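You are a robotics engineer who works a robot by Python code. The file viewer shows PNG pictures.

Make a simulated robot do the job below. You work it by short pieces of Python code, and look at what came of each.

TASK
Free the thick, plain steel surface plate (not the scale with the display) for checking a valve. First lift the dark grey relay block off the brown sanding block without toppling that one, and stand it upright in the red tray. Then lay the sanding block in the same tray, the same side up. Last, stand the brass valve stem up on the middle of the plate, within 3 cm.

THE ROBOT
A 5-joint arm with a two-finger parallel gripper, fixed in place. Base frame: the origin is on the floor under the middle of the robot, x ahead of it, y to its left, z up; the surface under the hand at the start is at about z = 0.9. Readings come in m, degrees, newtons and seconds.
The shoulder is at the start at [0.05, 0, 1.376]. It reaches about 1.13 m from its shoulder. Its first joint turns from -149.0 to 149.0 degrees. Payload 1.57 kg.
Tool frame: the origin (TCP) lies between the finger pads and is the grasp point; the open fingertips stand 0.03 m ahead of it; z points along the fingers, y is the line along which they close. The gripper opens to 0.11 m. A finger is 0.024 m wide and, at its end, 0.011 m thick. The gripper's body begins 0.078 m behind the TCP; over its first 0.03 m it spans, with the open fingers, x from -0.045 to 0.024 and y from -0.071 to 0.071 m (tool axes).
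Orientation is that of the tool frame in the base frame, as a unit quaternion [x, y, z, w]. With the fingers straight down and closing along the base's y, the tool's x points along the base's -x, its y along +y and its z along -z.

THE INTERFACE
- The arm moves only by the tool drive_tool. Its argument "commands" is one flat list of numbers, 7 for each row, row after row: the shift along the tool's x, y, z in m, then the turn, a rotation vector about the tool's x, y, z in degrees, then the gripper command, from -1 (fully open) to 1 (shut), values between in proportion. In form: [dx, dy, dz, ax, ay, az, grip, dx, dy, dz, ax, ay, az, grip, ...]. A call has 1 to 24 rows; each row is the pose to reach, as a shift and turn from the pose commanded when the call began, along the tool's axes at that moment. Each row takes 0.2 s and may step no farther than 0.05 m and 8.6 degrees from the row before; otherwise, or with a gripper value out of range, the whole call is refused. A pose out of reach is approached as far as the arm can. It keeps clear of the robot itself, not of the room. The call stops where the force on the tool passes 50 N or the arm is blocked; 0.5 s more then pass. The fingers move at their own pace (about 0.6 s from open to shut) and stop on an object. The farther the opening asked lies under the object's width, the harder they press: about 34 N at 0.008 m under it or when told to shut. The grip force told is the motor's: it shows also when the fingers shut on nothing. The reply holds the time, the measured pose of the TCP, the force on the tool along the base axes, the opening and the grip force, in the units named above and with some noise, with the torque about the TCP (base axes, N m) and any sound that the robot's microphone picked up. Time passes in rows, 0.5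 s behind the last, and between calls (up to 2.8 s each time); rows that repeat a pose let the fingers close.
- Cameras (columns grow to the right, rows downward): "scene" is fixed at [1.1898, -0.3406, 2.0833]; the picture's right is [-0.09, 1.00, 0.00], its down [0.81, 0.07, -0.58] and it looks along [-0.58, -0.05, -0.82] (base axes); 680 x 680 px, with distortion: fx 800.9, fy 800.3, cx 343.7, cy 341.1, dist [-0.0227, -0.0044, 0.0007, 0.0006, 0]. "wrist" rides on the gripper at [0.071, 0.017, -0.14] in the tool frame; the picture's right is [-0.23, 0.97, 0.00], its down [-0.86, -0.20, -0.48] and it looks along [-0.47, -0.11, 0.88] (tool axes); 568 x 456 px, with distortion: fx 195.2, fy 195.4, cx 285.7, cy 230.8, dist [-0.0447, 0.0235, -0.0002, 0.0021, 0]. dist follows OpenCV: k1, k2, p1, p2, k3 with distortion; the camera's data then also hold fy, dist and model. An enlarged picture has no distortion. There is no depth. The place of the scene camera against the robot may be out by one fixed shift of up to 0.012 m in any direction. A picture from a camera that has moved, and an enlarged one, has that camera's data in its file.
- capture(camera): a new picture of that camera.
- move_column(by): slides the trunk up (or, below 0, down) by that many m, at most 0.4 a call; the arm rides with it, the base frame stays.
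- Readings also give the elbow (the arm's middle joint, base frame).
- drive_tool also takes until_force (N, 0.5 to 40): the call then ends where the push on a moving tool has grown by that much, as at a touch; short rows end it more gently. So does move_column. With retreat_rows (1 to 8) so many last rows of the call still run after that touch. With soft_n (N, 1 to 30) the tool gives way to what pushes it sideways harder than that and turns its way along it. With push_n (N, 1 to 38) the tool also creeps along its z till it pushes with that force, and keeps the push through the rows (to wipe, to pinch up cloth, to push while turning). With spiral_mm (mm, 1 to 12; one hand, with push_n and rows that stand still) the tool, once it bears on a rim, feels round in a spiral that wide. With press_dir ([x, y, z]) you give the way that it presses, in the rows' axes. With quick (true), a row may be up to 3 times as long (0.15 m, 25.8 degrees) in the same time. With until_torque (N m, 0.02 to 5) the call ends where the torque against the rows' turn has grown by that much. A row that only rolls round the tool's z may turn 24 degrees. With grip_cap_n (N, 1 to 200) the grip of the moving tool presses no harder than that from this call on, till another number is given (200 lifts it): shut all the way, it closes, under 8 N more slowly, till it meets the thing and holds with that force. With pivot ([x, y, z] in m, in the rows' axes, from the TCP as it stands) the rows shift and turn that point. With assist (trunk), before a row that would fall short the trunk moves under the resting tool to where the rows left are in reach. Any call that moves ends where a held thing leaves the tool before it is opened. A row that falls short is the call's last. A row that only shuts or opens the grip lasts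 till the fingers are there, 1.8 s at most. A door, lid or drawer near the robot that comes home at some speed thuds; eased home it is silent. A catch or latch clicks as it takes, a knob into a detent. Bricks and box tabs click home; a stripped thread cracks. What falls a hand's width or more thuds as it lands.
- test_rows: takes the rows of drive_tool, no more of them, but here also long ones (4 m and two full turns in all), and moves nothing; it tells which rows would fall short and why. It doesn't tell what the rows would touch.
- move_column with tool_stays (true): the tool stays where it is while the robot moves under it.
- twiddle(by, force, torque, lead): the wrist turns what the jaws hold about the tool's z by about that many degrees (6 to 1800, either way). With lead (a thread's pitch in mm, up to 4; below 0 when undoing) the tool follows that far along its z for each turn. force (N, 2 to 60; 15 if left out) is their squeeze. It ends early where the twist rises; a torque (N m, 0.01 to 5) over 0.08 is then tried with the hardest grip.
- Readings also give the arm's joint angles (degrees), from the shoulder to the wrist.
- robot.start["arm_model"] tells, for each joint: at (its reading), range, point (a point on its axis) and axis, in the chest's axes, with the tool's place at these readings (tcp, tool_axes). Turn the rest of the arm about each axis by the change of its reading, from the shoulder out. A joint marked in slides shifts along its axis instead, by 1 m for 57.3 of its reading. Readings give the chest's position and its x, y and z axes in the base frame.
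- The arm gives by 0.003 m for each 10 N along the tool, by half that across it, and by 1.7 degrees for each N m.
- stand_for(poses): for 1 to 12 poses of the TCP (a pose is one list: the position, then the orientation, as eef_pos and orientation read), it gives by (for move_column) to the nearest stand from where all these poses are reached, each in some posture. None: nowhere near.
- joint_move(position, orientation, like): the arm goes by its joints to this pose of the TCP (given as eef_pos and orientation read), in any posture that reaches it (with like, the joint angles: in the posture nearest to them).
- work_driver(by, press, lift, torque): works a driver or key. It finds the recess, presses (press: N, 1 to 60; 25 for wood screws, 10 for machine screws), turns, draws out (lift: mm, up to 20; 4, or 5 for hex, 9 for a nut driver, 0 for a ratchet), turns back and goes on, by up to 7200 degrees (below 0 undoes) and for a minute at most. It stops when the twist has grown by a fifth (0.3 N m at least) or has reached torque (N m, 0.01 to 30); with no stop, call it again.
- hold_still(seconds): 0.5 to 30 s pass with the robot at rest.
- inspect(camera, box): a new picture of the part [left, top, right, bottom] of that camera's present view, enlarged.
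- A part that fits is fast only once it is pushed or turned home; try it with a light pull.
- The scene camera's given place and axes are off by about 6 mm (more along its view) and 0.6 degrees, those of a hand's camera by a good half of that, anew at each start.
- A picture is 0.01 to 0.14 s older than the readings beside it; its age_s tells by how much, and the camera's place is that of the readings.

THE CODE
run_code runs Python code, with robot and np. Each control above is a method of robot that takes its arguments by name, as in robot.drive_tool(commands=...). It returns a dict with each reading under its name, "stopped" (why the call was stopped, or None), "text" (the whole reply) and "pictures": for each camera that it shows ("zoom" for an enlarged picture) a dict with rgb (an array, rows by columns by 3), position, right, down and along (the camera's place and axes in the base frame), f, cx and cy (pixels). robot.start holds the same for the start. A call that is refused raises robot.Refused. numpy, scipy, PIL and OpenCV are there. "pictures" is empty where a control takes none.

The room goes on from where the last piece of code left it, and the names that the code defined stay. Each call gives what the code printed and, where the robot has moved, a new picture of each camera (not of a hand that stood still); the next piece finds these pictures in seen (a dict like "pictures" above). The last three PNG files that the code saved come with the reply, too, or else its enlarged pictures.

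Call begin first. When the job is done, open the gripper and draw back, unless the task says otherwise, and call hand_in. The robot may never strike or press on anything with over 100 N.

Request:
begin()

```text
The code runs in /workdir/runs/start0.
t: 0.0
eef_pos: [0.0046, -0.6696, 1.1381]
orientation: [0.0, 1.0, 0.0, 0.0]
force: [0.3, 0.6, -0.7]
wrist_torque: [0.0, 0.0, -0.06]
width: 0.1097
finger_force: 0.0
joint angles: [93.8, 0.0, 0.0, 8.6, 0.0, -90.0, -93.8]
elbow: [0.0118, -0.5695, 1.3764]
trunk travel left (down, up): [-0.871, 0.099]
chest position: [0.0004, 0.0001, 1.376]
chest axes: [[1.0, 0.0004, 0.0001], [-0.0004, 1.0, 0.0], [-0.0001, 0.0, 1.0]]
at 0 s; pictures: scene, wrist
```

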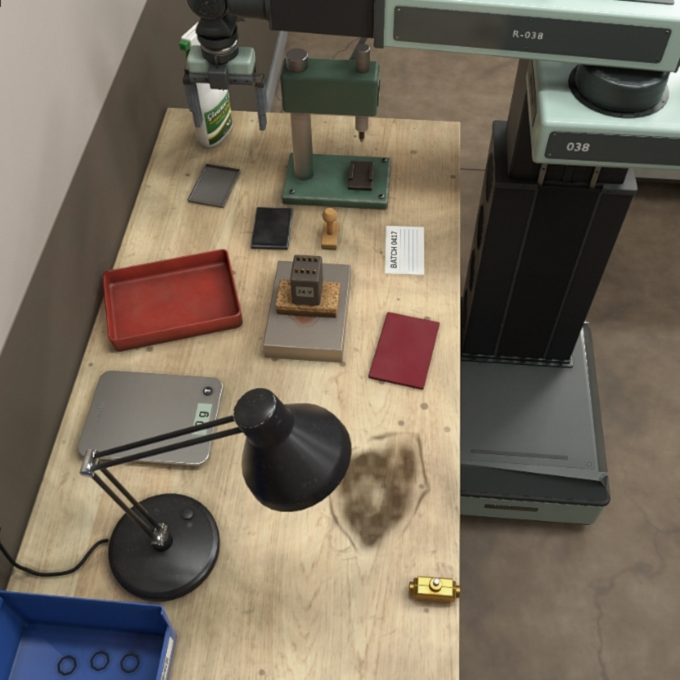

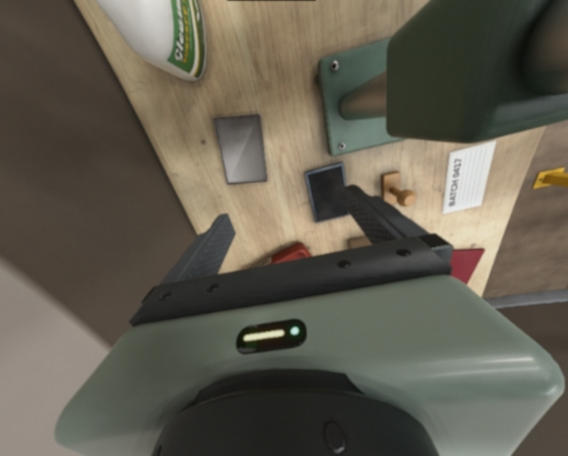

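```python
import json
s=robot.start
for k,v in s.items():
    if k!='pictures': print(k, v)
for k,p in s['pictures'].items():
    print(k,{a:b for a,b in p.items() if a!='rgb'})
from PIL import Image
def zoom(cam,box,name):
    r=robot.inspect(camera=cam,box=box)
    p=r['pictures']['zoom']
    Image.fromarray(p['rgb']).save(name)
    print(name,p['rgb'].shape,{a:b for a,b in p.items() if a!='rgb'})
    return p
z1=zoom('scene',[245,240,375,370],'z1.png')
z2=zoom('scene',[380,535,490,645],'z2.png')
z3=zoom('scene',[90,220,260,390],'z3.png')
```

```text
stopped None
text t: 0.0
eef_pos: [0.0046, -0.6696, 1.1381]
orientation: [0.0, 1.0, 0.0, 0.0]
force: [0.3, 0.6, -0.7]
wrist_torque: [0.0, 0.0, -0.06]
width: 0.1097
finger_force: 0.0
joint angles: [93.8, 0.0, 0.0, 8.6, 0.0, -90.0, -93.8]
elbow: [0.0118, -0.5695, 1.3764]
trunk travel left (down, up): [-0.871, 0.099]
chest position: [0.0004, 0.0001, 1.376]
chest axes: [[1.0, 0.0004, 0.0001], [-0.0004, 1.0, 0.0], [-0.0001, 0.0, 1.0]]
t 0.0
eef_pos [0.0046, -0.6696, 1.1381]
orientation [0.0, 1.0, 0.0, 0.0]
force [0.3, 0.6, -0.7]
wrist_torque [0.0, 0.0, -0.06]
width 0.1097
finger_force 0.0
joint angles [93.8, 0.0, 0.0, 8.6, 0.0, -90.0, -93.8]
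elbow [0.0118, -0.5695, 1.3764]
trunk travel left (down, up) [-0.871, 0.099]
chest position [0.0004, 0.0001, 1.376]
chest axes [[1.0, 0.0004, 0.0001], [-0.0004, 1.0, 0.0], [-0.0001, 0.0, 1.0]]
arm_model {'at': [93.82, 0.01, 0.0, 8.6, 0.0, -90.0, -93.84], 'range': [[-147.0, 147.0], [0.0, 0.0], [0.0, 0.0], [0.0, 22.0], [-164.0, 164.0], [-115.0, 115.0], [-172.0, 172.0]], 'point': [[0.0501, 0.0, -0.1099], [0.0501, 0.0, 0.0001], [0.0235, -0.3991, 0.0002], [0.0122, -0.5688, 0.0002], [0.0122, -0.5688, 0.0002], [0.0055, -0.6686, 0.0002], [0.0055, -0.6686, -0.0648]], 'axis': [[-0.0001, 0.0, -1.0], [0.0, 0.0, 0.0], [0.0, 0.0, 0.0], [-0.0666, -0.9978, 0.0], [-0.0666, -0.9978, 0.0], [-0.9978, 0.0666, 0.0002], [-0.0002, 0.0, -1.0]], 'slides': [False, False, False, True, False, False, False], 'tcp': [0.0055, -0.6686, -0.2378], 'tool_axes': [[-1.0, -0.0004, 0.0002], [-0.0004, 1.0, 0.0], [-0.0002, 0.0, -1.0]]}
scene {'position': array([ 1.1898, -0.3406,  2.0833]), 'right': array([-0.0904,  0.9959,  0.    ]), 'down': array([ 0.8121,  0.0737, -0.5789]), 'along': array([-0.5765, -0.0523, -0.8154]), 'f': 800.9, 'cx': 343.7, 'cy': 341.1, 'fy': 800.3, 'dist': array([-0.0227, -0.0044,  0.0007,  0.0006,  0.    ]), 'model': 'radial', 'age_s': 0.111}
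wrist {'position': array([-0.0653, -0.6529,  1.2771]), 'right': array([ 2.253e-01,  9.742e-01, -7.000e-04]), 'down': array([ 0.8561, -0.1977,  0.4775]), 'along': array([ 0.4651, -0.1081, -0.8787]), 'f': 195.2, 'cx': 285.7, 'cy': 230.8, 'fy': 195.4, 'dist': array([-0.0447,  0.0235, -0.0002,  0.0021,  0.    ]), 'model': 'radial', 'age_s': 0.121}
z1.png (680, 680, 3) {'position': array([ 1.1898, -0.3406,  2.0833]), 'right': array([-0.0904,  0.9959,  0.    ]), 'down': array([ 0.8121,  0.0737, -0.5789]), 'along': array([-0.5765, -0.0523, -0.8154]), 'f': 4183.5, 'cx': 516.2, 'cy': 528.8, 'age_s': 0.111}
z2.png (680, 680, 3) {'position': array([ 1.1898, -0.3406,  2.0833]), 'right': array([-0.0904,  0.9959,  0.    ]), 'down': array([ 0.8121,  0.0737, -0.5789]), 'along': array([-0.5765, -0.0523, -0.8154]), 'f': 4913.2, 'cx': -221.5, 'cy': -1191.7, 'age_s': 0.111}
z3.png (680, 680, 3) {'position': array([ 1.1898, -0.3406,  2.0833]), 'right': array([-0.0904,  0.9959,  0.    ]), 'down': array([ 0.8121,  0.0737, -0.5789]), 'along': array([-0.5765, -0.0523, -0.8154]), 'f': 3186.8, 'cx': 1013.1, 'cy': 484.5, 'age_s': 0.111}
at 0 s; pictures: z1.png, z2.png, z3.png
```

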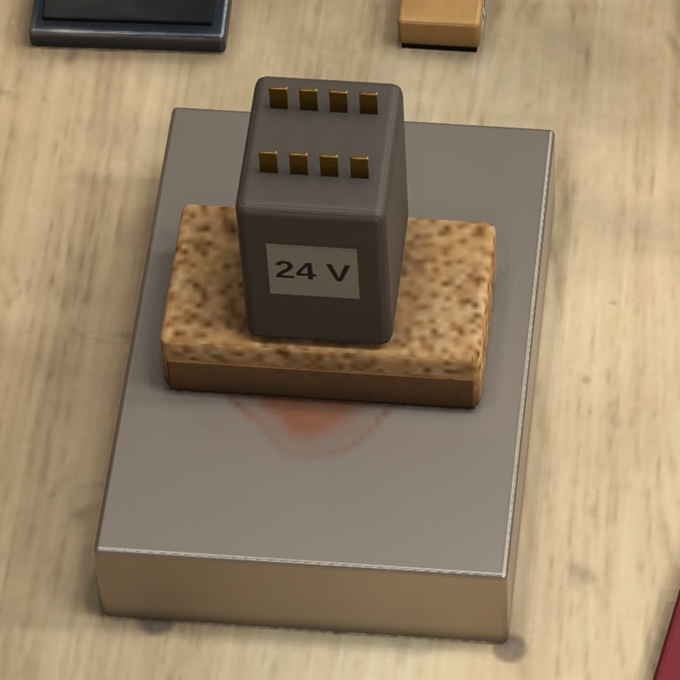

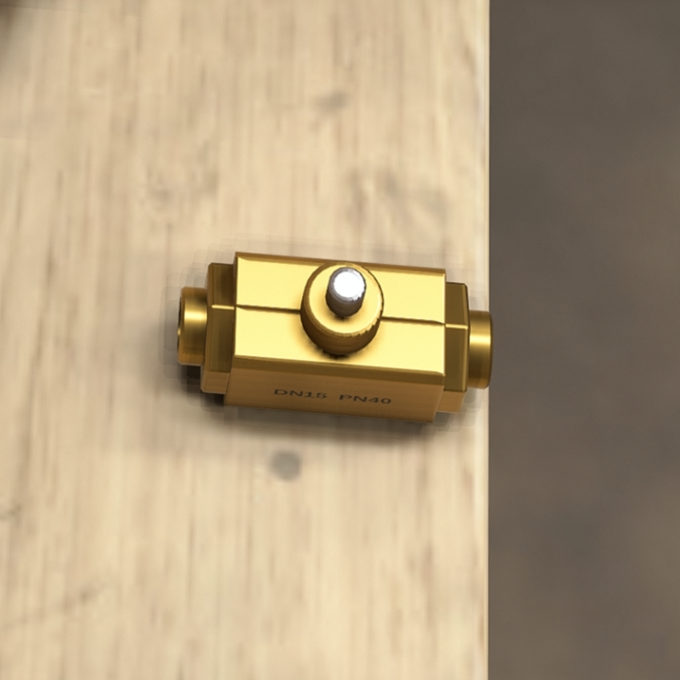

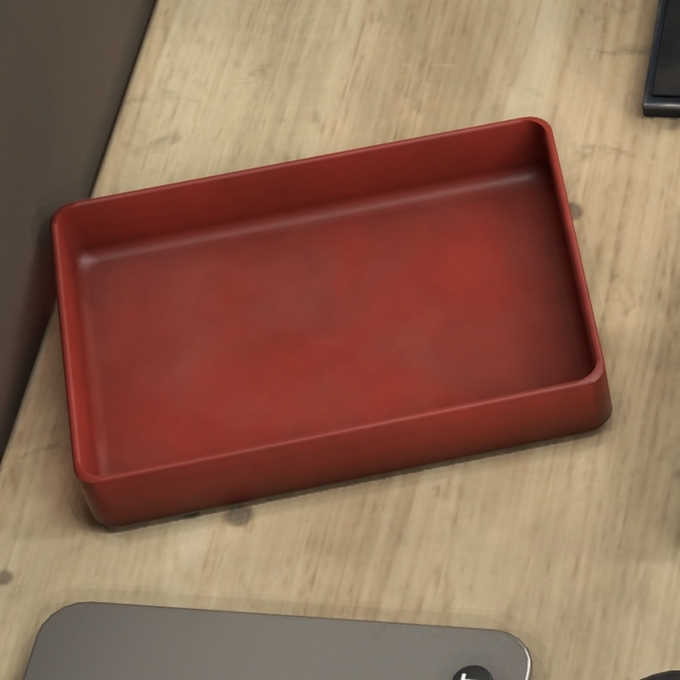

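```python
import cv2
from scipy.spatial.transform import Rotation as R
np.set_printoptions(precision=4,suppress=True)
def ray(p,u,v):
    f=p['f']; fy=p.get('fy',f)
    if 'dist' in p:
        K=np.array([[f,0,p['cx']],[0,fy,p['cy']],[0,0,1]])
        x,y=cv2.undistortPointsIter(np.array([[[u,v]]],float),K,np.array(p['dist'],float),None,None,(3,100,1e-9))[0,0]
    else:
        x=(u-p['cx'])/f; y=(v-p['cy'])/fy
    d=np.array(p['right'])*x+np.array(p['down'])*y+np.array(p['along'])
    return np.array(p['position']),d/np.linalg.norm(d)
def onz(p,u,v,z):
    o,d=ray(p,u,v); return o+d*(z-o[2])/d[2]
def proj(p,X):
    X=np.array(X,float)-p['position']
    c=np.array([X@p['right'],X@p['down'],X@p['along']])
    f=p['f']; fy=p.get('fy',f)
    if 'dist' in p:
        K=np.array([[f,0,p['cx']],[0,fy,p['cy']],[0,0,1]])
        return cv2.projectPoints(c[None],np.zeros(3),np.zeros(3),K,np.array(p['dist'],float))[0][0,0]
    return np.array([p['cx']+f*c[0]/c[2],p['cy']+fy*c[1]/c[2]])
def tri(obs):
    A=np.zeros((3,3));b=np.zeros(3)
    rs=[ray(*o) for o in obs]
    for o,d in rs:
        M=np.eye(3)-np.outer(d,d);A+=M;b+=M@o
    X=np.linalg.solve(A,b)
    return X,[round(float(np.linalg.norm(np.cross(X-o,d))),4) for o,d in rs]
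def height(p,base,top,z0):
    B=onz(p,*base,z0); o,d=ray(p,*top)
    t=((B-o)[:2]@d[:2])/(d[:2]@d[:2]); T=o+t*d
    return B,T
S0=s['pictures']['scene'];W0=s['pictures']['wrist']
print('plate',height(z1,(103,613),(97,548),0.9),height(z1,(506,641),(505,575),0.9))
for uv in [(97,548),(505,575),(554,130),(174,108)]: print(onz(z1,*uv,0.93))
print('sand',height(z1,(167,389),(162,342),0.93),height(z1,(478,407),(484,360),0.93))
for uv in [(162,342),(484,360),(496,223),(183,204)]: print(onz(z1,*uv,0.953))
print('relay',height(z1,(250,336),(237,205),0.953),height(z1,(390,343),(387,215),0.953))
for uv in [(237,205),(387,215),(403,85),(256,77)]: print(onz(z1,*uv,1.01))
print('tray',height(z3,(105,527),(85,482),0.9),height(z3,(608,425),(603,378),0.9))
for uv in [(80,485),(605,378),(548,115),(52,208)]: print(onz(z3,*uv,0.935))
print('valve',height(z2,(224,405),(233,355),0.9),height(z2,(434,422),(444,373),0.9))
for uv in [(233,355),(444,373),(446,268),(236,252)]: print(onz(z2,*uv,0.93))
print('table edge',onz(S0,460,122,.9),onz(S0,459,679,.9),onz(S0,166,108,.9),onz(S0,8,590,.9))
print('tri', tri([(S0,387,208),(W0,330,155)]), tri([(S0,424,274),(W0,482,206)]),tri([(S0,385,274),(W0,443,213)]),tri([(S0,424,227),(W0,496,141)]),tri([(S0,188,201),(W0,227,184)]),tri([(S0,223,206),(W0,267,181)]),tri([(S0,283,203),(W0,330,155)]))
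print(proj(S0,[0.0046,-0.6696-0.06,1.108]),proj(S0,[0.0046,-0.6696+0.06,1.108]))
z4=zoom('scene',[60,370,370,680],'z4.png')
z5=zoom('scene',[160,0,420,260],'z5.png')
```

```text
plate (array([ 0.4011, -0.554 ,  0.9   ]), array([ 0.4009, -0.553 ,  0.9384])) (array([ 0.4002, -0.4157,  0.9   ]), array([ 0.4002, -0.416 ,  0.9394]))
[ 0.3951 -0.5545  0.93  ]
[ 0.3937 -0.4166  0.93  ]
[ 0.1965 -0.4169  0.93  ]
[ 0.1985 -0.5556  0.93  ]
sand (array([ 0.3262, -0.5404,  0.93  ]), array([ 0.3262, -0.5403,  0.9564])) (array([ 0.3242, -0.4324,  0.93  ]), array([ 0.324 , -0.4301,  0.9565]))
[ 0.3235 -0.5409  0.953 ]
[ 0.3213 -0.4304  0.953 ]
[ 0.2608 -0.432   0.953 ]
[ 0.2621 -0.5421  0.953 ]
relay (array([ 0.3182, -0.5112,  0.953 ]), array([ 0.3184, -0.5119,  1.023 ])) (array([ 0.3169, -0.4631,  0.953 ]), array([ 0.3168, -0.4625,  1.0214]))
[ 0.3077 -0.514   1.01  ]
[ 0.3075 -0.4638  1.01  ]
[ 0.25   -0.4645  1.01  ]
[ 0.2509 -0.5148  1.01  ]
tray (array([ 0.4136, -0.8223,  0.9   ]), array([ 0.414 , -0.8229,  0.9354])) (array([ 0.3366, -0.6057,  0.9   ]), array([ 0.3361, -0.6044,  0.9354]))
[ 0.4155 -0.8248  0.935 ]
[ 0.3358 -0.6036  0.935 ]
[ 0.1809 -0.657   0.935 ]
[ 0.2598 -0.8794  0.935 ]
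valve (array([ 0.8116, -0.2675,  0.9   ]), array([ 0.8114, -0.2682,  0.9367])) (array([ 0.8111, -0.2173,  0.9   ]), array([ 0.8106, -0.2188,  0.9349]))
[ 0.8092 -0.2677  0.93  ]
[ 0.809  -0.2182  0.93  ]
[ 0.7839 -0.2181  0.93  ]
[ 0.7846 -0.2679  0.93  ]
table edge [-0.2749 -0.2101  0.9   ] [ 0.916  -0.2037  0.9   ] [-0.2642 -0.8823  0.9   ] [ 0.8523 -0.8745  0.9   ]
tri (array([-0.0071, -0.4658,  0.8482]), [0.1098, 0.1098]) (array([ 0.1744, -0.2772,  0.8909]), [0.0013, 0.0013]) (array([ 0.1763, -0.3524,  0.8855]), [0.0008, 0.0008]) (array([ 0.0451, -0.281 ,  0.886 ]), [0.0013, 0.0013]) (array([ 0.0093, -0.7847,  0.8846]), [0.0082, 0.0082]) (array([ 0.0214, -0.7058,  0.8863]), [0.0062, 0.0062]) (array([ 0.001 , -0.5792,  0.8841]), [0.0032, 0.0032])
[194.4977 114.1597] [257.7091 117.7565]
z4.png (680, 680, 3) {'position': array([ 1.1898, -0.3406,  2.0833]), 'right': array([-0.0904,  0.9959,  0.    ]), 'down': array([ 0.8121,  0.0737, -0.5789]), 'along': array([-0.5765, -0.0523, -0.8154]), 'f': 1742.5, 'cx': 622.3, 'cy': -63.0, 'age_s': 0.111}
z5.png (680, 680, 3) {'position': array([ 1.1898, -0.3406,  2.0833]), 'right': array([-0.0904,  0.9959,  0.    ]), 'down': array([ 0.8121,  0.0737, -0.5789]), 'along': array([-0.5765, -0.0523, -0.8154]), 'f': 2074.2, 'cx': 480.2, 'cy': 890.2, 'age_s': 0.111}
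at 0 s; pictures: z4.png, z5.png
```

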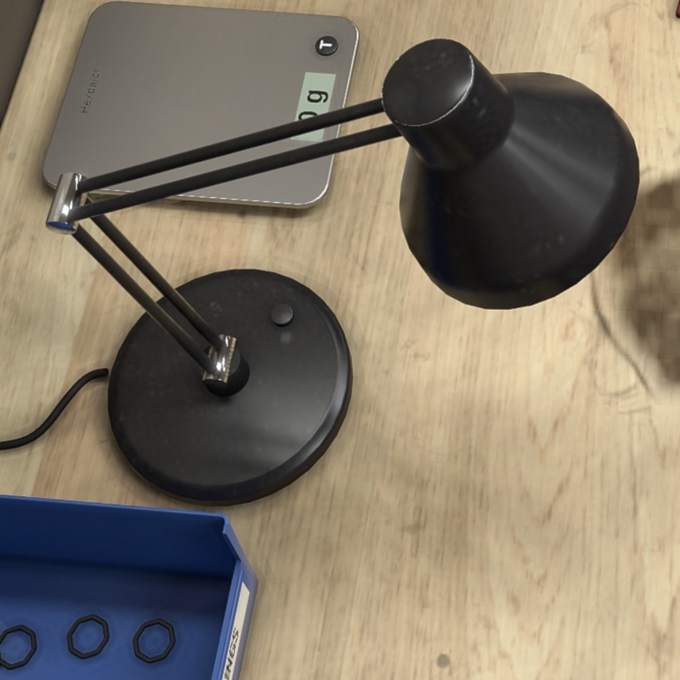

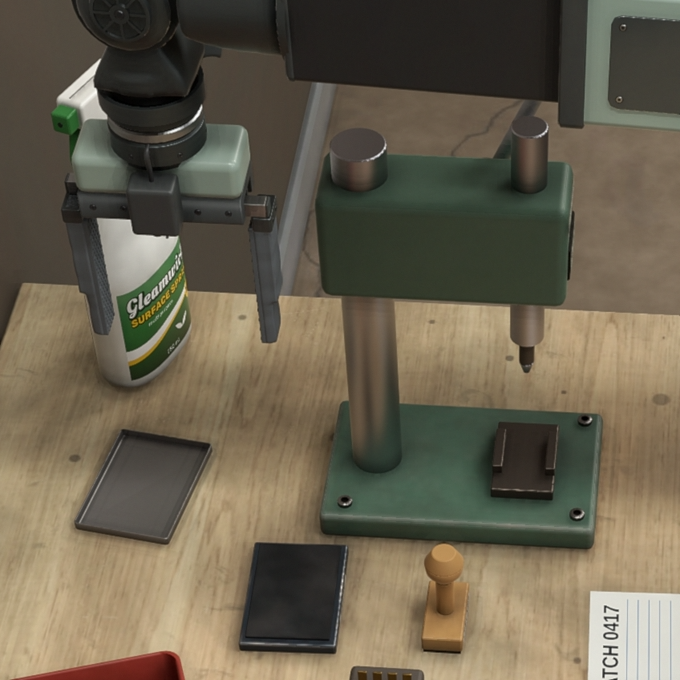

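```python
state=dict(pos=np.array(s['eef_pos']),q=np.array(s['orientation']),grip=-1.0)
last=s
def Rdown(yaw): # yaw: turn about base z from the start orientation
    return R.from_euler('z',yaw,degrees=True)*R.from_quat([0,1,0,0])
def mkrows(p0,R0,wps,grip,step=0.03,astep=6):
    rows=[];pp=np.array(p0,float);RR=R0
    for p1,R1 in wps:
        p1=np.array(p1,float)
        rv=(RR.inv()*R1).as_rotvec()
        n=int(max(1,np.ceil(np.linalg.norm(p1-pp)/step),np.ceil(np.degrees(np.linalg.norm(rv))/astep)))
        for i in range(1,n+1):
            t=i/n
            p=pp+(p1-pp)*t; Ri=RR*R.from_rotvec(rv*t)
            rows.append(list(R0.inv().apply(p-p0))+list((R0.inv()*Ri).as_rotvec(degrees=True))+[grip])
        pp=p1;RR=R1
    return rows
flat=lambda rows:[float(x) for r in rows for x in r]
R0=R.from_quat(state['q'])
print(robot.test_rows(commands=[0,0,0.02,0,0,0,-1, 0,0,0.05,0,0,0,-1,0,0,0.1,0,0,0,-1,0,0,0.2,0,0,0,-1])['text'])
print(robot.test_rows(commands=flat(mkrows(state['pos'],R0,[([0.25,-0.67,1.138],R0),([0.30,-0.49,1.138],R0)],-1)))['text'])
for P in ([0.29,-0.485,1.0],[0.3,-0.74,0.95],[0.8,-0.24,0.92]):
    print(P,robot.stand_for(poses=[P+[0,1,0,0]])['text'])
for z in (1.1,1.2,1.25,1.3,1.35): print(z,onz(S0,90,462,z),onz(S0,258,408,z),onz(S0,298,458,z))
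print(onz(S0,161,536,0.96))
```

```text
would fall short: row 1, 2, 3, 4 (row 1: the arm can't take that pose from this posture; short by 0.02 m and 0.0 degrees; the last pose is in reach with the trunk moved by -0.2 m; with assist the robot looks for a place from which the rows are in reach)
every row is in reach
[0.29, -0.485, 1.0] by: None
[0.3, -0.74, 0.95] by: None
[0.8, -0.24, 0.92] by: None
1.1 [ 0.7273 -0.73    1.1   ] [ 0.6219 -0.5145  1.1   ] [ 0.6952 -0.4481  1.1   ]
1.2 [ 0.7743 -0.6904  1.2   ] [ 0.6796 -0.4968  1.2   ] [ 0.7455 -0.4372  1.2   ]
1.25 [ 0.7978 -0.6706  1.25  ] [ 0.7085 -0.488   1.25  ] [ 0.7707 -0.4317  1.25  ]
1.3 [ 0.8214 -0.6508  1.3   ] [ 0.7374 -0.4791  1.3   ] [ 0.7958 -0.4262  1.3   ]
1.35 [ 0.8449 -0.631   1.35  ] [ 0.7663 -0.4703  1.35  ] [ 0.821  -0.4208  1.35  ]
[ 0.7699 -0.6484  0.96  ]
at 0 s; pictures: scene, wrist
```

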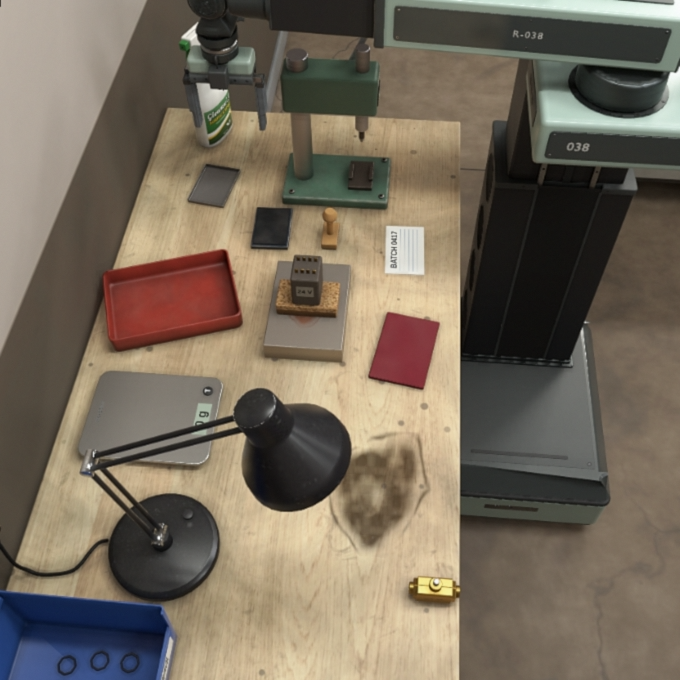

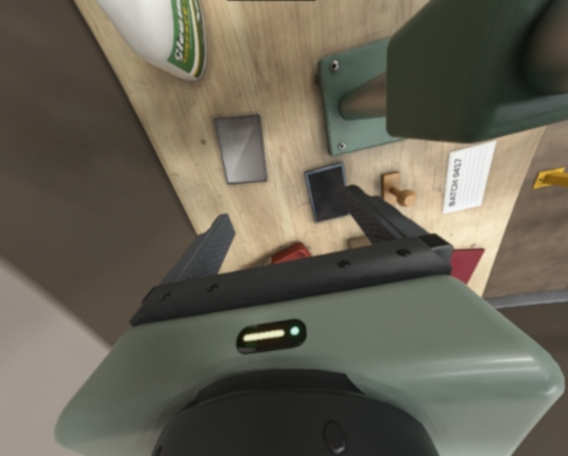

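```python
def upd(r,show=True):
    global last
    last=r
    state['pos']=np.array(r['eef_pos']);state['q']=np.array(r['orientation'])
    if show:
        Rm=R.from_quat(state['q'])*R.from_quat([0,1,0,0]).inv()
        print('pos',r['eef_pos'],'rpy',np.round(Rm.as_euler('xyz',degrees=True),1),'F',r['force'],'T',r['wrist_torque'],'w',r['width'],'ff',r['finger_force'],'J',r['joint angles'],'stop',r['stopped'], 'sound' in r['text'] and r['text'])
    return r
def curyaw():
    return (R.from_quat(state['q'])*R.from_quat([0,1,0,0]).inv()).as_euler('xyz',degrees=True)[2]
def go(wps,grip=None,step=0.03,astep=6,test=True,**kw):
    # wps: list of (x,y,yaw); level moves
    if grip is None: grip=state['grip']
    state['grip']=grip
    p0=state['pos'].copy();y0=curyaw();R0=Rdown(y0)
    W=[];pp=p0[:2];yy=y0
    for x,y,yaw in wps:
        n=int(max(1,np.ceil(np.linalg.norm(np.array([x,y])-pp)/step),np.ceil(abs(yaw-yy)/astep)))
        for i in range(1,n+1):
            t=i/n; q=pp+(np.array([x,y])-pp)*t
            W.append((np.array([q[0],q[1],p0[2]]),yy+(yaw-yy)*t))
        pp=np.array([x,y]);yy=yaw
    pb,yb=p0,y0
    for i in range(0,len(W),24):
        ch=W[i:i+24];Rb=Rdown(yb)
        rows=[list(Rb.inv().apply(p-pb))+[0,0,-(yw-yb),grip] for p,yw in ch]
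        if test:
            t=robot.test_rows(commands=flat(rows))['text']
            if 'every row is in reach' not in t:
                print('TEST',t);return None
        r=upd(robot.drive_tool(commands=flat(rows),**kw))
        if r['stopped']: return r
        pb,yb=ch[-1]
    return r
def col(by,**kw): return upd(robot.move_column(by=float(by),**kw))
def toz(z,**kw): return col(z-state['pos'][2],**kw)
def cap(cam): return robot.capture(camera=cam)['pictures'][cam]
views={}
r=go([(0.2,-0.67,0),(0.36,-0.62,0)])
print(r['text'])
views['a']=dict(w=cap('wrist'),s=cap('scene'),pos=state['pos'].copy(),q=state['q'].copy())
c=proj(S0,state['pos']);print(c)
views['a']['sz']=zoom('scene',[int(c[0]-75),int(c[1]-75),int(c[0]+75),int(c[1]+75)],'a_s.png')
views['a']['wz']=zoom('wrist',[150,40,450,280],'a_w.png')
```

```text
pos [0.3589, -0.6198, 1.1373] rpy [0.  0.1 0. ] F [0.1, -0.1, 0.6] T [0.01, 0.01, 0.01] w 0.1097 ff 0.0 J [63.3, 0.0, 0.0, 9.9, -0.1, -90.0, -63.3] stop None False
t: 3.1
eef_pos: [0.3589, -0.6198, 1.1373]
orientation: [0.0, 1.0, 0.0, -0.001]
force: [0.1, -0.1, 0.6]
wrist_torque: [0.01, 0.01, 0.01]
width: 0.1097
finger_force: 0.0
joint angles: [63.3, 0.0, 0.0, 9.9, -0.1, -90.0, -63.3]
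elbow: [0.3173, -0.5313, 1.3763]
joints allow a turn about the tool's z of: [230.0, -100.0]
trunk travel left (down, up): [-0.871, 0.099]
chest position: [0.0002, -0.0, 1.376]
chest axes: [[1.0, 0.0004, 0.0003], [-0.0004, 1.0, 0.0001], [-0.0003, -0.0001, 1.0]]
[215.3917 247.7889]
a_s.png (680, 680, 3) {'position': array([ 1.1898, -0.3406,  2.0833]), 'right': array([-0.0904,  0.9959,  0.    ]), 'down': array([ 0.8121,  0.0737, -0.5789]), 'along': array([-0.5765, -0.0523, -0.8154]), 'f': 3612.8, 'cx': 922.2, 'cy': 766.0, 'age_s': 0.113}
a_w.png (453, 568, 3) {'position': array([ 0.2889, -0.6031,  1.2781]), 'right': array([ 0.2256,  0.9742, -0.0005]), 'down': array([ 0.8567, -0.1981,  0.4763]), 'along': array([ 0.4638, -0.1079, -0.8793]), 'f': 361.3, 'cx': 258.1, 'cy': 360.1, 'age_s': 0.124}
at 3 s; pictures: scene, wrist, a_s.png, a_w.png
```

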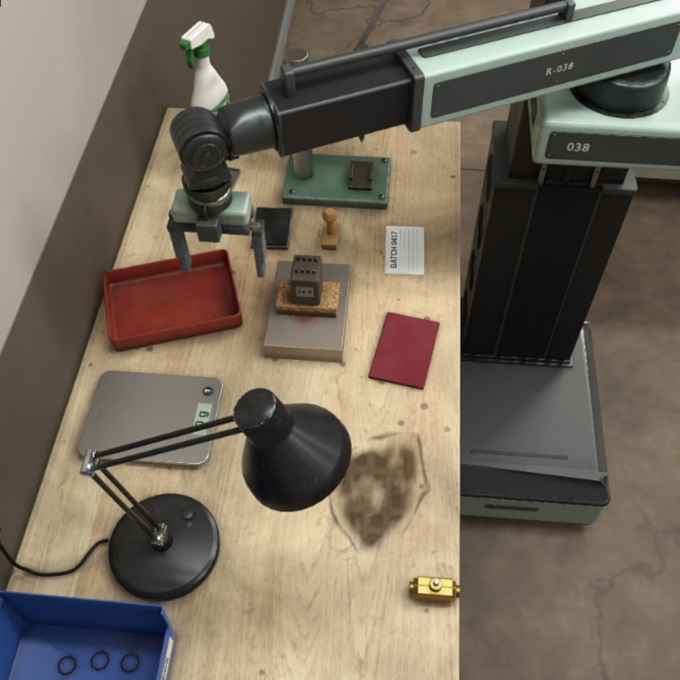

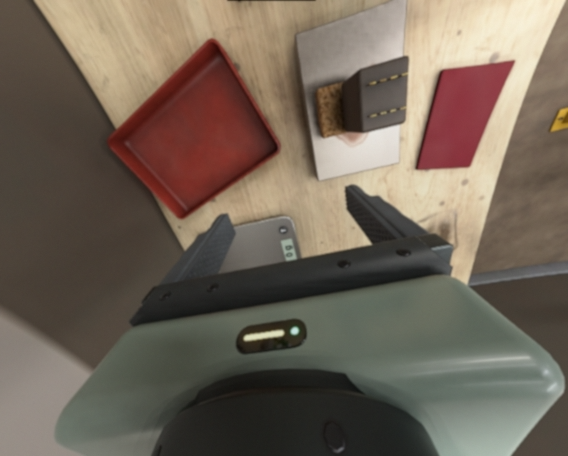

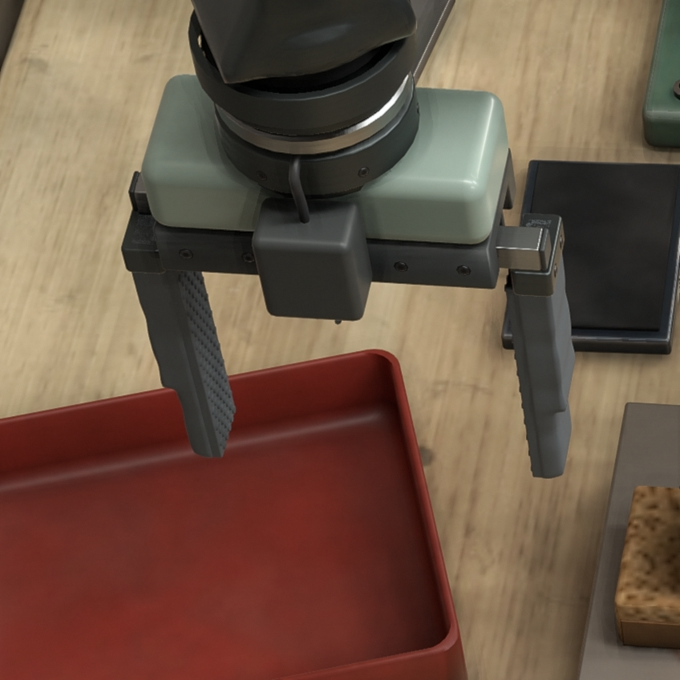

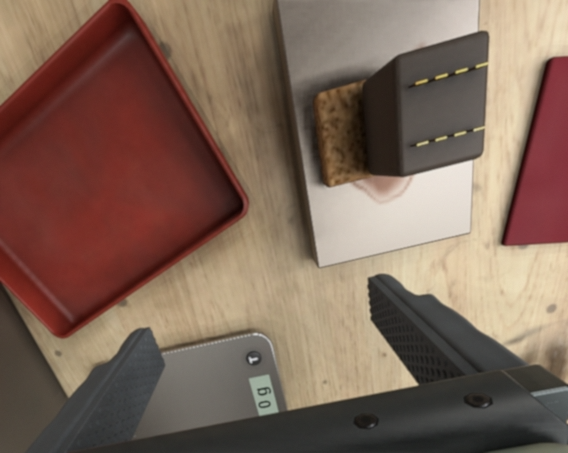

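```python
def snap(name,wbox=None,sz=True):
    v=dict(w=cap('wrist'),s=cap('scene'),pos=state['pos'].copy(),q=state['q'].copy())
    if sz:
        c=proj(S0,state['pos'])+[6,12]
        v['sz']=zoomq('scene',[int(c[0]-75),int(c[1]-75),int(c[0]+75),int(c[1]+75)],name+'_s.png')
    if wbox: v['wz']=zoomq('wrist',wbox,name+'_w.png')
    views[name]=v
    return v
def zoomq(cam,box,name):
    p=robot.inspect(camera=cam,box=box)['pictures']['zoom']
    Image.fromarray(p['rgb']).save(name);return p
go([(0.33,-0.49,0)])
snap('b',[170,10,420,210])
go([(0.40,-0.44,0)])
v=snap('c',[130,0,380,200],sz=False)
```

```text
pos [0.3322, -0.4882, 1.1377] rpy [-0.1  0.   0. ] F [-0.4, 0.3, 0.8] T [0.02, 0.02, 0.01] w 0.1097 ff 0.0 J [60.0, 0.0, 0.0, 2.5, -0.1, -89.9, -60.0] stop None False
pos [0.4009, -0.4405, 1.1373] rpy [-0.1  0.1 -0. ] F [-0.6, 0.1, -0.8] T [0.0, -0.02, -0.01] w 0.1097 ff 0.1 J [51.5, 0.0, 0.0, 2.5, -0.2, -90.0, -51.5] stop None False
at 6 s; pictures: scene, wrist, b_s.png, b_w.png, c_w.png
```

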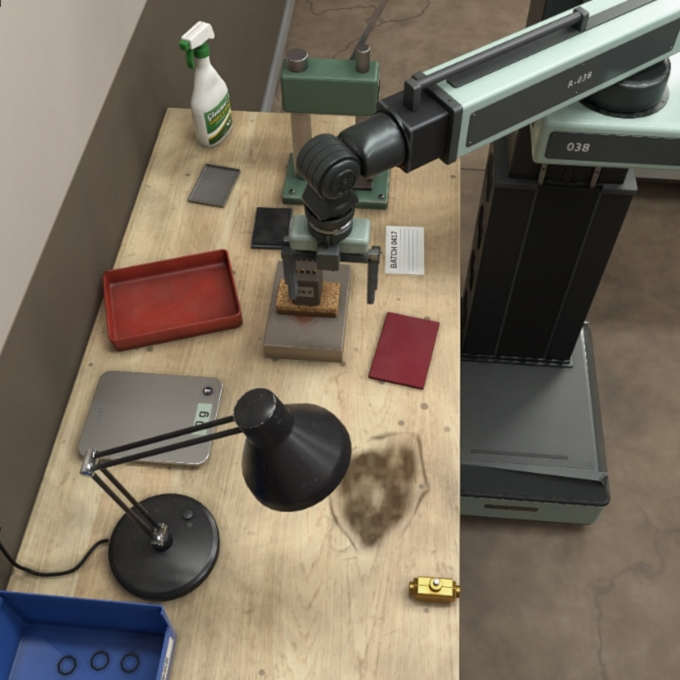

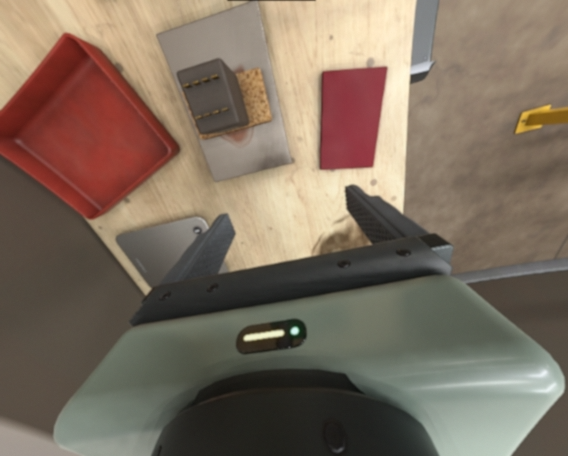

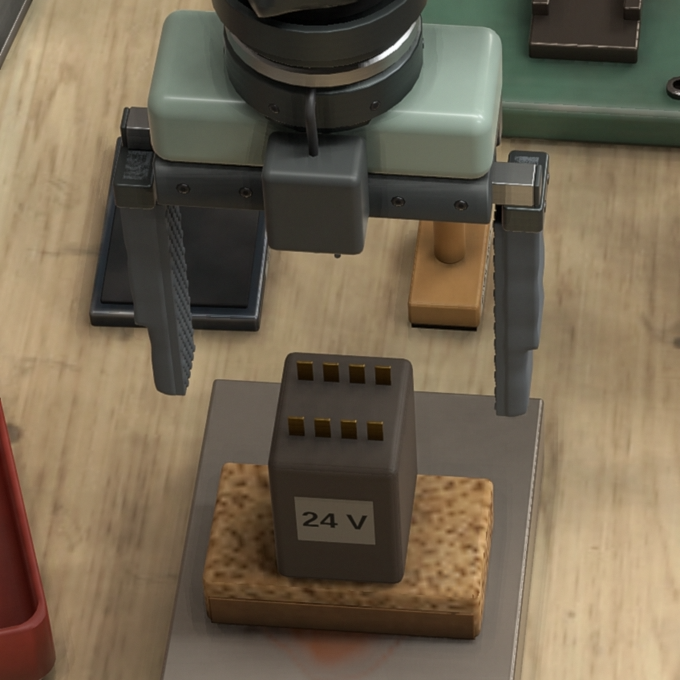

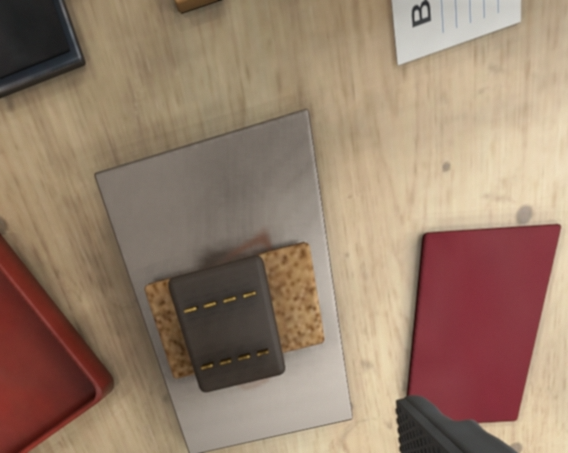

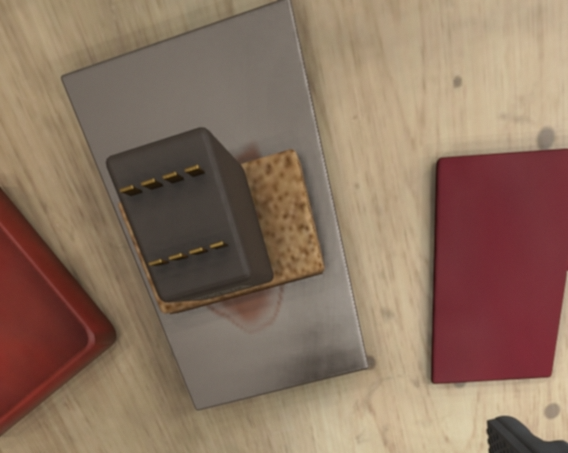

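```python
from scipy.optimize import least_squares
V=views
OBS={ # name: [(pic, kind, view, u,v)]
'pA':[(z1,None,97,548),(V['a']['wz'],'a',319,267),(V['c']['wz'],'c',196,409)],
'pB':[(z1,None,505,575),(V['a']['wz'],'a',471,233),(V['b']['wz'],'b',352,420),(V['c']['wz'],'c',367,369)],
'pC':[(z1,None,554,130),(V['b']['wz'],'b',309,110),(V['c']['wz'],'c',290,-1)],
'pD':[(z1,None,174,108),(V['b']['wz'],'b',95,174),(V['c']['wz'],'c',61,76)],
'sA':[(z1,None,161,343),(V['a']['wz'],'a',326,187),(V['b']['wz'],'b',172,380),(V['c']['wz'],'c',165,314)],
'sB':[(z1,None,485,361),(V['b']['wz'],'b',325,345),(V['c']['wz'],'c',324,273)],
'sC':[(z1,None,496,223),(V['b']['wz'],'b',308,241),(V['c']['wz'],'c',297,149)],
'sD':[(z1,None,183,204),(V['a']['wz'],'a',314,93),(V['b']['wz'],'b',145,284)],
'rA':[(z1,None,237,205),(V['a']['wz'],'a',400,176),(V['b']['wz'],'b',201,393),(V['c']['wz'],'c',160,303)],
'rB':[(z1,None,387,215),(V['a']['wz'],'a',484,157),(V['b']['wz'],'b',286,374),(V['c']['wz'],'c',249,285)],
'rC':[(z1,None,403,85),(V['a']['wz'],'a',489,30),(V['b']['wz'],'b',262,254),(V['c']['wz'],'c',208,126)],
'rD':[(z1,None,256,77),(V['a']['wz'],'a',397,55),(V['b']['wz'],'b',168,278),(V['c']['wz'],'c',105,158)],
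'card1':[(S0,None,424,274),(W0,'0',482,206),(V['b']['wz'],'b',521,22)],
'card2':[(S0,None,385,274),(W0,'0',443,213),(V['b']['wz'],'b',398,65)],
'card3':[(S0,None,424,227),(W0,'0',496,141)],
'book1':[(S0,None,387,313),(V['b']['wz'],'b',423,233),(V['c']['wz'],'c',437,157),(V['a']['wz'],'a',549,57)],
'book2':[(S0,None,369,377),(V['c']['wz'],'c',432,383),(V['a']['wz'],'a',503,245)],
'book3':[(S0,None,423,388),(V['b']['wz'],'b',518,420),(V['c']['wz'],'c',552,376)],
'trayB':[(z3,None,603,376),(V['a']['wz'],'a',247,207),(V['b']['wz'],'b',109,385),(V['c']['wz'],'c',114,338)],
'trayA':[(z3,None,82,482),(V['a']['wz'],'a',60,336),(V['c']['w'],'c',89,218)],
'trayC':[(z3,None,546,119),(V['a']['w'],'a',213,39),(V['c']['w'],'c',66,34)],
'trayD':[(z3,None,55,210),(V['a']['w'],'a',108,141)],
}
V['0']=dict(pos=np.array(s['eef_pos']),q=np.array(s['orientation']))
def tip(v,sy): return V[v]['pos']+R.from_quat(V[v]['q']).apply([-0.009,sy*0.0605,0.03])
KN=[(V['a']['sz'],tip('a',-1),207,457),(V['a']['sz'],tip('a',1),547,477),(V['b']['sz'],tip('b',-1),170,394),(V['b']['sz'],tip('b',1),511,415),(z5,tip('0',-1),101,334),(z5,tip('0',1),271,343)]
def corr(p,view,x):
    p=dict(p)
    if view is None:
        dR=R.from_rotvec(x[3:6]);dp=x[0:3]
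    else:
        Rt=R.from_quat(V[view]['q']); dR=R.from_rotvec(Rt.apply(x[9:12]));dp=Rt.apply(x[6:9])
    p['position']=np.array(p['position'])+dp
    for k in('right','down','along'):p[k]=dR.apply(np.array(p[k]))
    return p
def fit(verbose=True):
    names=list(OBS)
    X0=[tri([(p,u,v) for p,_,u,v in OBS[n]])[0] for n in names]
    def res(x):
        r=list(x[0:3]/0.009)+list(x[3:6]/0.01)+list(x[6:9]/0.003)+list(x[9:12]/0.006)
        for i,n in enumerate(names):
            X=x[12+3*i:15+3*i]
            for p,vw,u,v in OBS[n]:
                pc=corr(p,vw,x); d=np.linalg.norm(X-pc['position'])
                sig=np.hypot(1.0,0.001*p['f']/d)
                r+=list((proj(pc,X)-[u,v])/sig)
        for p,X,u,v in KN:
            pc=corr(p,None,x); d=np.linalg.norm(X-pc['position'])
            r+=list((proj(pc,X)-[u,v])/(0.0015*p['f']/d))
        return np.array(r)
    o=least_squares(res,np.r_[np.zeros(12),np.ravel(X0)],loss='soft_l1',x_scale=0.01)
    P={n:o.x[12+3*i:15+3*i] for i,n in enumerate(names)}
    if verbose:
        print('cal',o.x[:12],'rms',np.sqrt(np.mean(o.fun**2)),'max',np.abs(o.fun).max(),'kn',o.fun[-2*len(KN):])
        for n in names: print(n,P[n])
    return o.x[:12],P
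CAL,P=fit()
print(onz(corr(z1,None,CAL),103,613,0.9), height(corr(z1,None,CAL),(103,613),(97,548),0.9))
```

```text
cal [-0.0069 -0.0019  0.0007 -0.0122  0.0053 -0.0032  0.002   0.0003 -0.0026
  0.0017  0.0041  0.0031] rms 1.025885513385025 max 7.141986456890392 kn [ 0.4846 -0.4231 -0.4084 -0.3921  0.7722  0.5821 -0.1555  0.4002  0.3939
 -0.1026 -1.4976 -0.5646]
pA [ 0.3816 -0.5677  0.9384]
pB [ 0.3825 -0.43    0.9394]
pC [ 0.1849 -0.4294  0.9387]
pD [ 0.183  -0.5685  0.9366]
sA [ 0.3136 -0.554   0.9643]
sB [ 0.3153 -0.4434  0.9679]
sC [ 0.2523 -0.444   0.965 ]
sD [ 0.2509 -0.5541  0.9635]
rA [ 0.3116 -0.5225  1.0384]
rB [ 0.3126 -0.4745  1.039 ]
rC [ 0.2536 -0.4738  1.0361]
rD [ 0.2532 -0.5219  1.0368]
card1 [ 0.1664 -0.2898  0.9023]
card2 [ 0.1675 -0.3642  0.8981]
card3 [ 0.0395 -0.2943  0.8998]
book1 [ 0.2647 -0.3549  0.903 ]
book2 [ 0.4117 -0.3794  0.9037]
book3 [ 0.4285 -0.2832  0.906 ]
trayB [ 0.3161 -0.6201  0.9246]
trayA [ 0.3918 -0.8423  0.9358]
trayC [ 0.166  -0.6724  0.9448]
trayD [ 0.2371 -0.8955  0.9357]
[ 0.382  -0.5692  0.9   ] (array([ 0.382 , -0.5692,  0.9   ]), array([ 0.3816, -0.5678,  0.9381]))
at 6 s; pictures: none, as the robot has not moved
```

```python
go([(0.283,-0.498,-90.6)])
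go([(0.283,-0.498,-90.6)])
v=snap('d',[170,20,420,220])
v['wz2']=zoomq('wrist',[140,90,400,300],'d_w2.png')
```

```text
pos [0.2809, -0.4983, 1.1369] rpy [  0.2   0.  -90.6] F [0.8, 0.4, -0.1] T [0.01, 0.01, -0.02] w 0.1097 ff 0.0 J [65.2, 0.0, 0.0, 1.7, 0.2, -89.9, 25.4] stop None False
pos [0.2834, -0.4985, 1.1382] rpy [  0.1   0.1 -90.6] F [-0.4, -0.5, 0.0] T [0.01, 0.01, -0.03] w 0.1097 ff 0.0 J [65.0, 0.0, 0.0, 1.7, 0.1, -89.9, 25.5] stop None False
at 10 s; pictures: scene, wrist, d_s.png, d_w.png, d_w2.png
```

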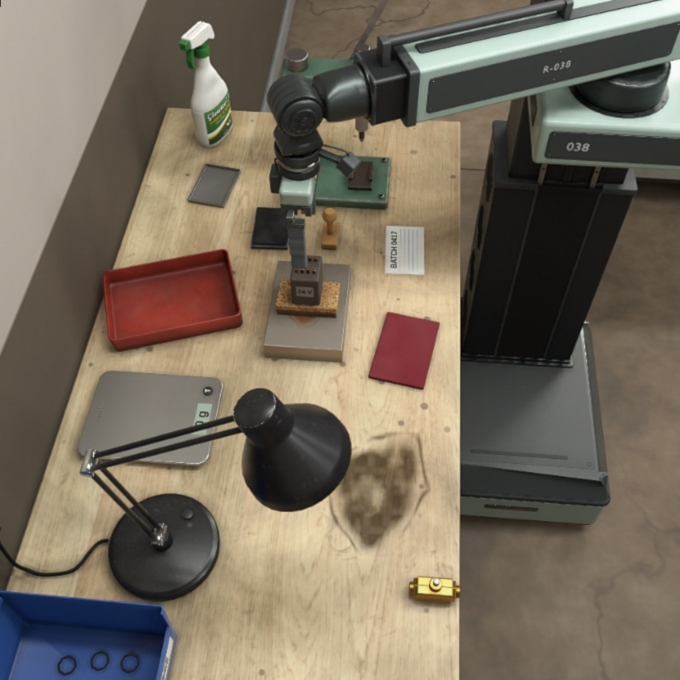

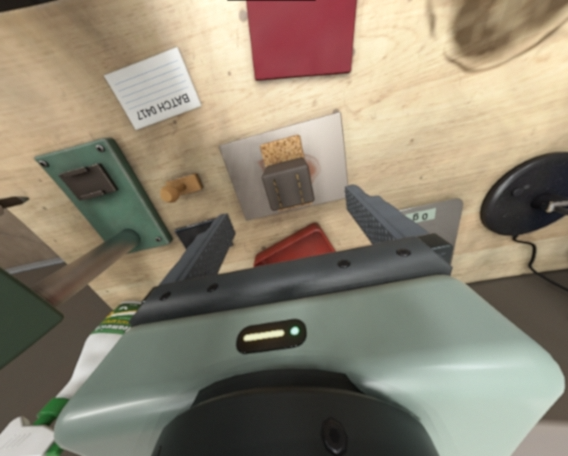

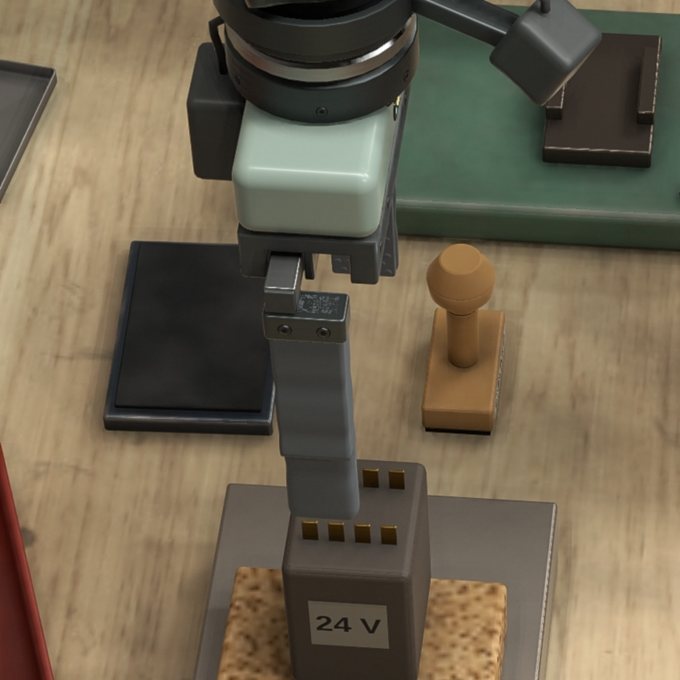

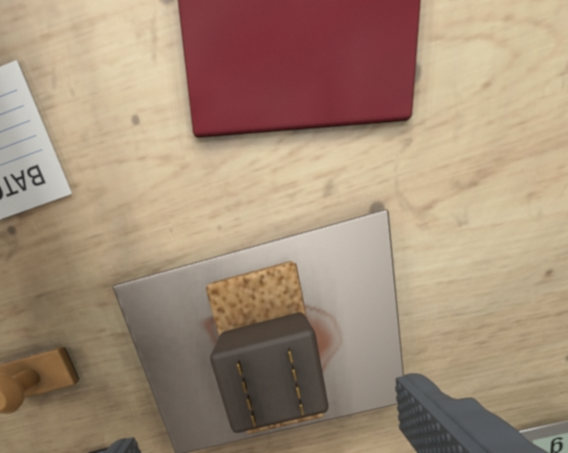

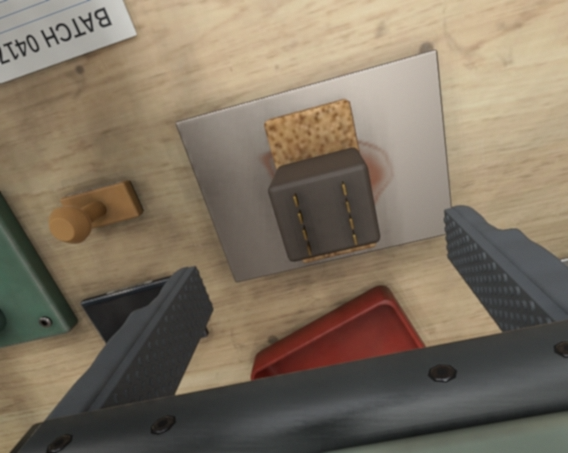

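```python
d2=V['d']['wz2']
for n,uv in dict(pB=(436,50),pC=(176,123),pD=(236,282),sB=(349,98),sC=(264,120),rB=(368,163),rC=(268,188),rA=(380,243),rD=(290,263),trayB=(385,286),trayC=(253,355)).items():
    print(n,proj(corr(d2,'d',CAL),P[n]),uv)
    if not n.startswith('tray'): OBS[n].append((d2,'d',*uv))
for n in ('trayA','trayB','trayC','trayD'): OBS.pop(n)
KN.append((V['d']['sz'],V['d']['pos']+R.from_quat(V['d']['q']).apply([0,0.064,0.03]),324,517))
CAL,P=fit()
zc=corr(z3,None,CAL)
T=[onz(zc,*uv,0.935) for uv in [(78,486),(607,378),(549,113),(50,208)]];print(np.array(T),np.mean(T,0))
print(height(zc,(105,527),(85,482),0.9),height(zc,(608,425),(603,378),0.9))
toz(1.085)
v=snap('e',[140,90,400,300])
```

```text
pB [432.1508  57.896 ] (436, 50)
pC [173.6094 128.7834] (176, 123)
pD [232.7777 286.5631] (236, 282)
sB [345.9572 105.2888] (349, 98)
sC [258.9169 129.5133] (264, 120)
rB [359.7809 171.9707] (368, 163)
rC [260.7725 194.4669] (268, 188)
rA [373.0486 249.3856] (380, 243)
rD [282.8148 268.0241] (290, 263)
trayB [382.2562 298.1438] (385, 286)
trayC [249.4964 381.6479] (253, 355)
cal [-0.006  -0.0013  0.0027 -0.0141  0.0042 -0.0045 -0.002  -0.0006 -0.0057
 -0.0001  0.0046  0.0036] rms 0.6417019348773003 max 2.5183018310299983 kn [ 1.0483 -0.5099  0.0015 -0.6627  1.1436  0.3065  0.084  -0.0589  0.6046
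 -0.049  -1.406  -0.7122  0.0049  0.5982]
pA [ 0.3852 -0.5678  0.9422]
pB [ 0.3861 -0.4302  0.9427]
pC [ 0.1885 -0.4296  0.9415]
pD [ 0.1871 -0.5684  0.9402]
sA [ 0.3174 -0.5542  0.968 ]
sB [ 0.3189 -0.4437  0.9709]
sC [ 0.2566 -0.4436  0.9687]
sD [ 0.2548 -0.5542  0.967 ]
rA [ 0.3155 -0.5229  1.0419]
rB [ 0.3168 -0.4749  1.0425]
rC [ 0.2576 -0.4743  1.0396]
rD [ 0.2573 -0.5223  1.0405]
card1 [ 0.1704 -0.29    0.9057]
card2 [ 0.1714 -0.3644  0.9014]
card3 [ 0.0437 -0.2941  0.9029]
book1 [ 0.2687 -0.3552  0.9066]
book2 [ 0.4156 -0.3798  0.9074]
book3 [ 0.4324 -0.2837  0.9096]
[[ 0.3942 -0.8451  0.935 ]
 [ 0.3161 -0.6186  0.935 ]
 [ 0.157  -0.6729  0.935 ]
 [ 0.2349 -0.9005  0.935 ]] [ 0.2755 -0.7593  0.935 ]
(array([ 0.3919, -0.8421,  0.9   ]), array([ 0.3921, -0.8424,  0.9353])) (array([ 0.317 , -0.6222,  0.9   ]), array([ 0.3164, -0.6204,  0.9353]))
pos [0.2829, -0.4977, 1.0832] rpy [  0.1   0.1 -90.6] F [0.3, 0.5, -0.4] T [-0.01, -0.01, -0.02] w 0.1097 ff 0.0 J [64.9, 0.0, 0.0, 1.7, 0.1, -89.9, 25.5] stop None False
at 11 s; pictures: scene, wrist, e_s.png, e_w.png
```

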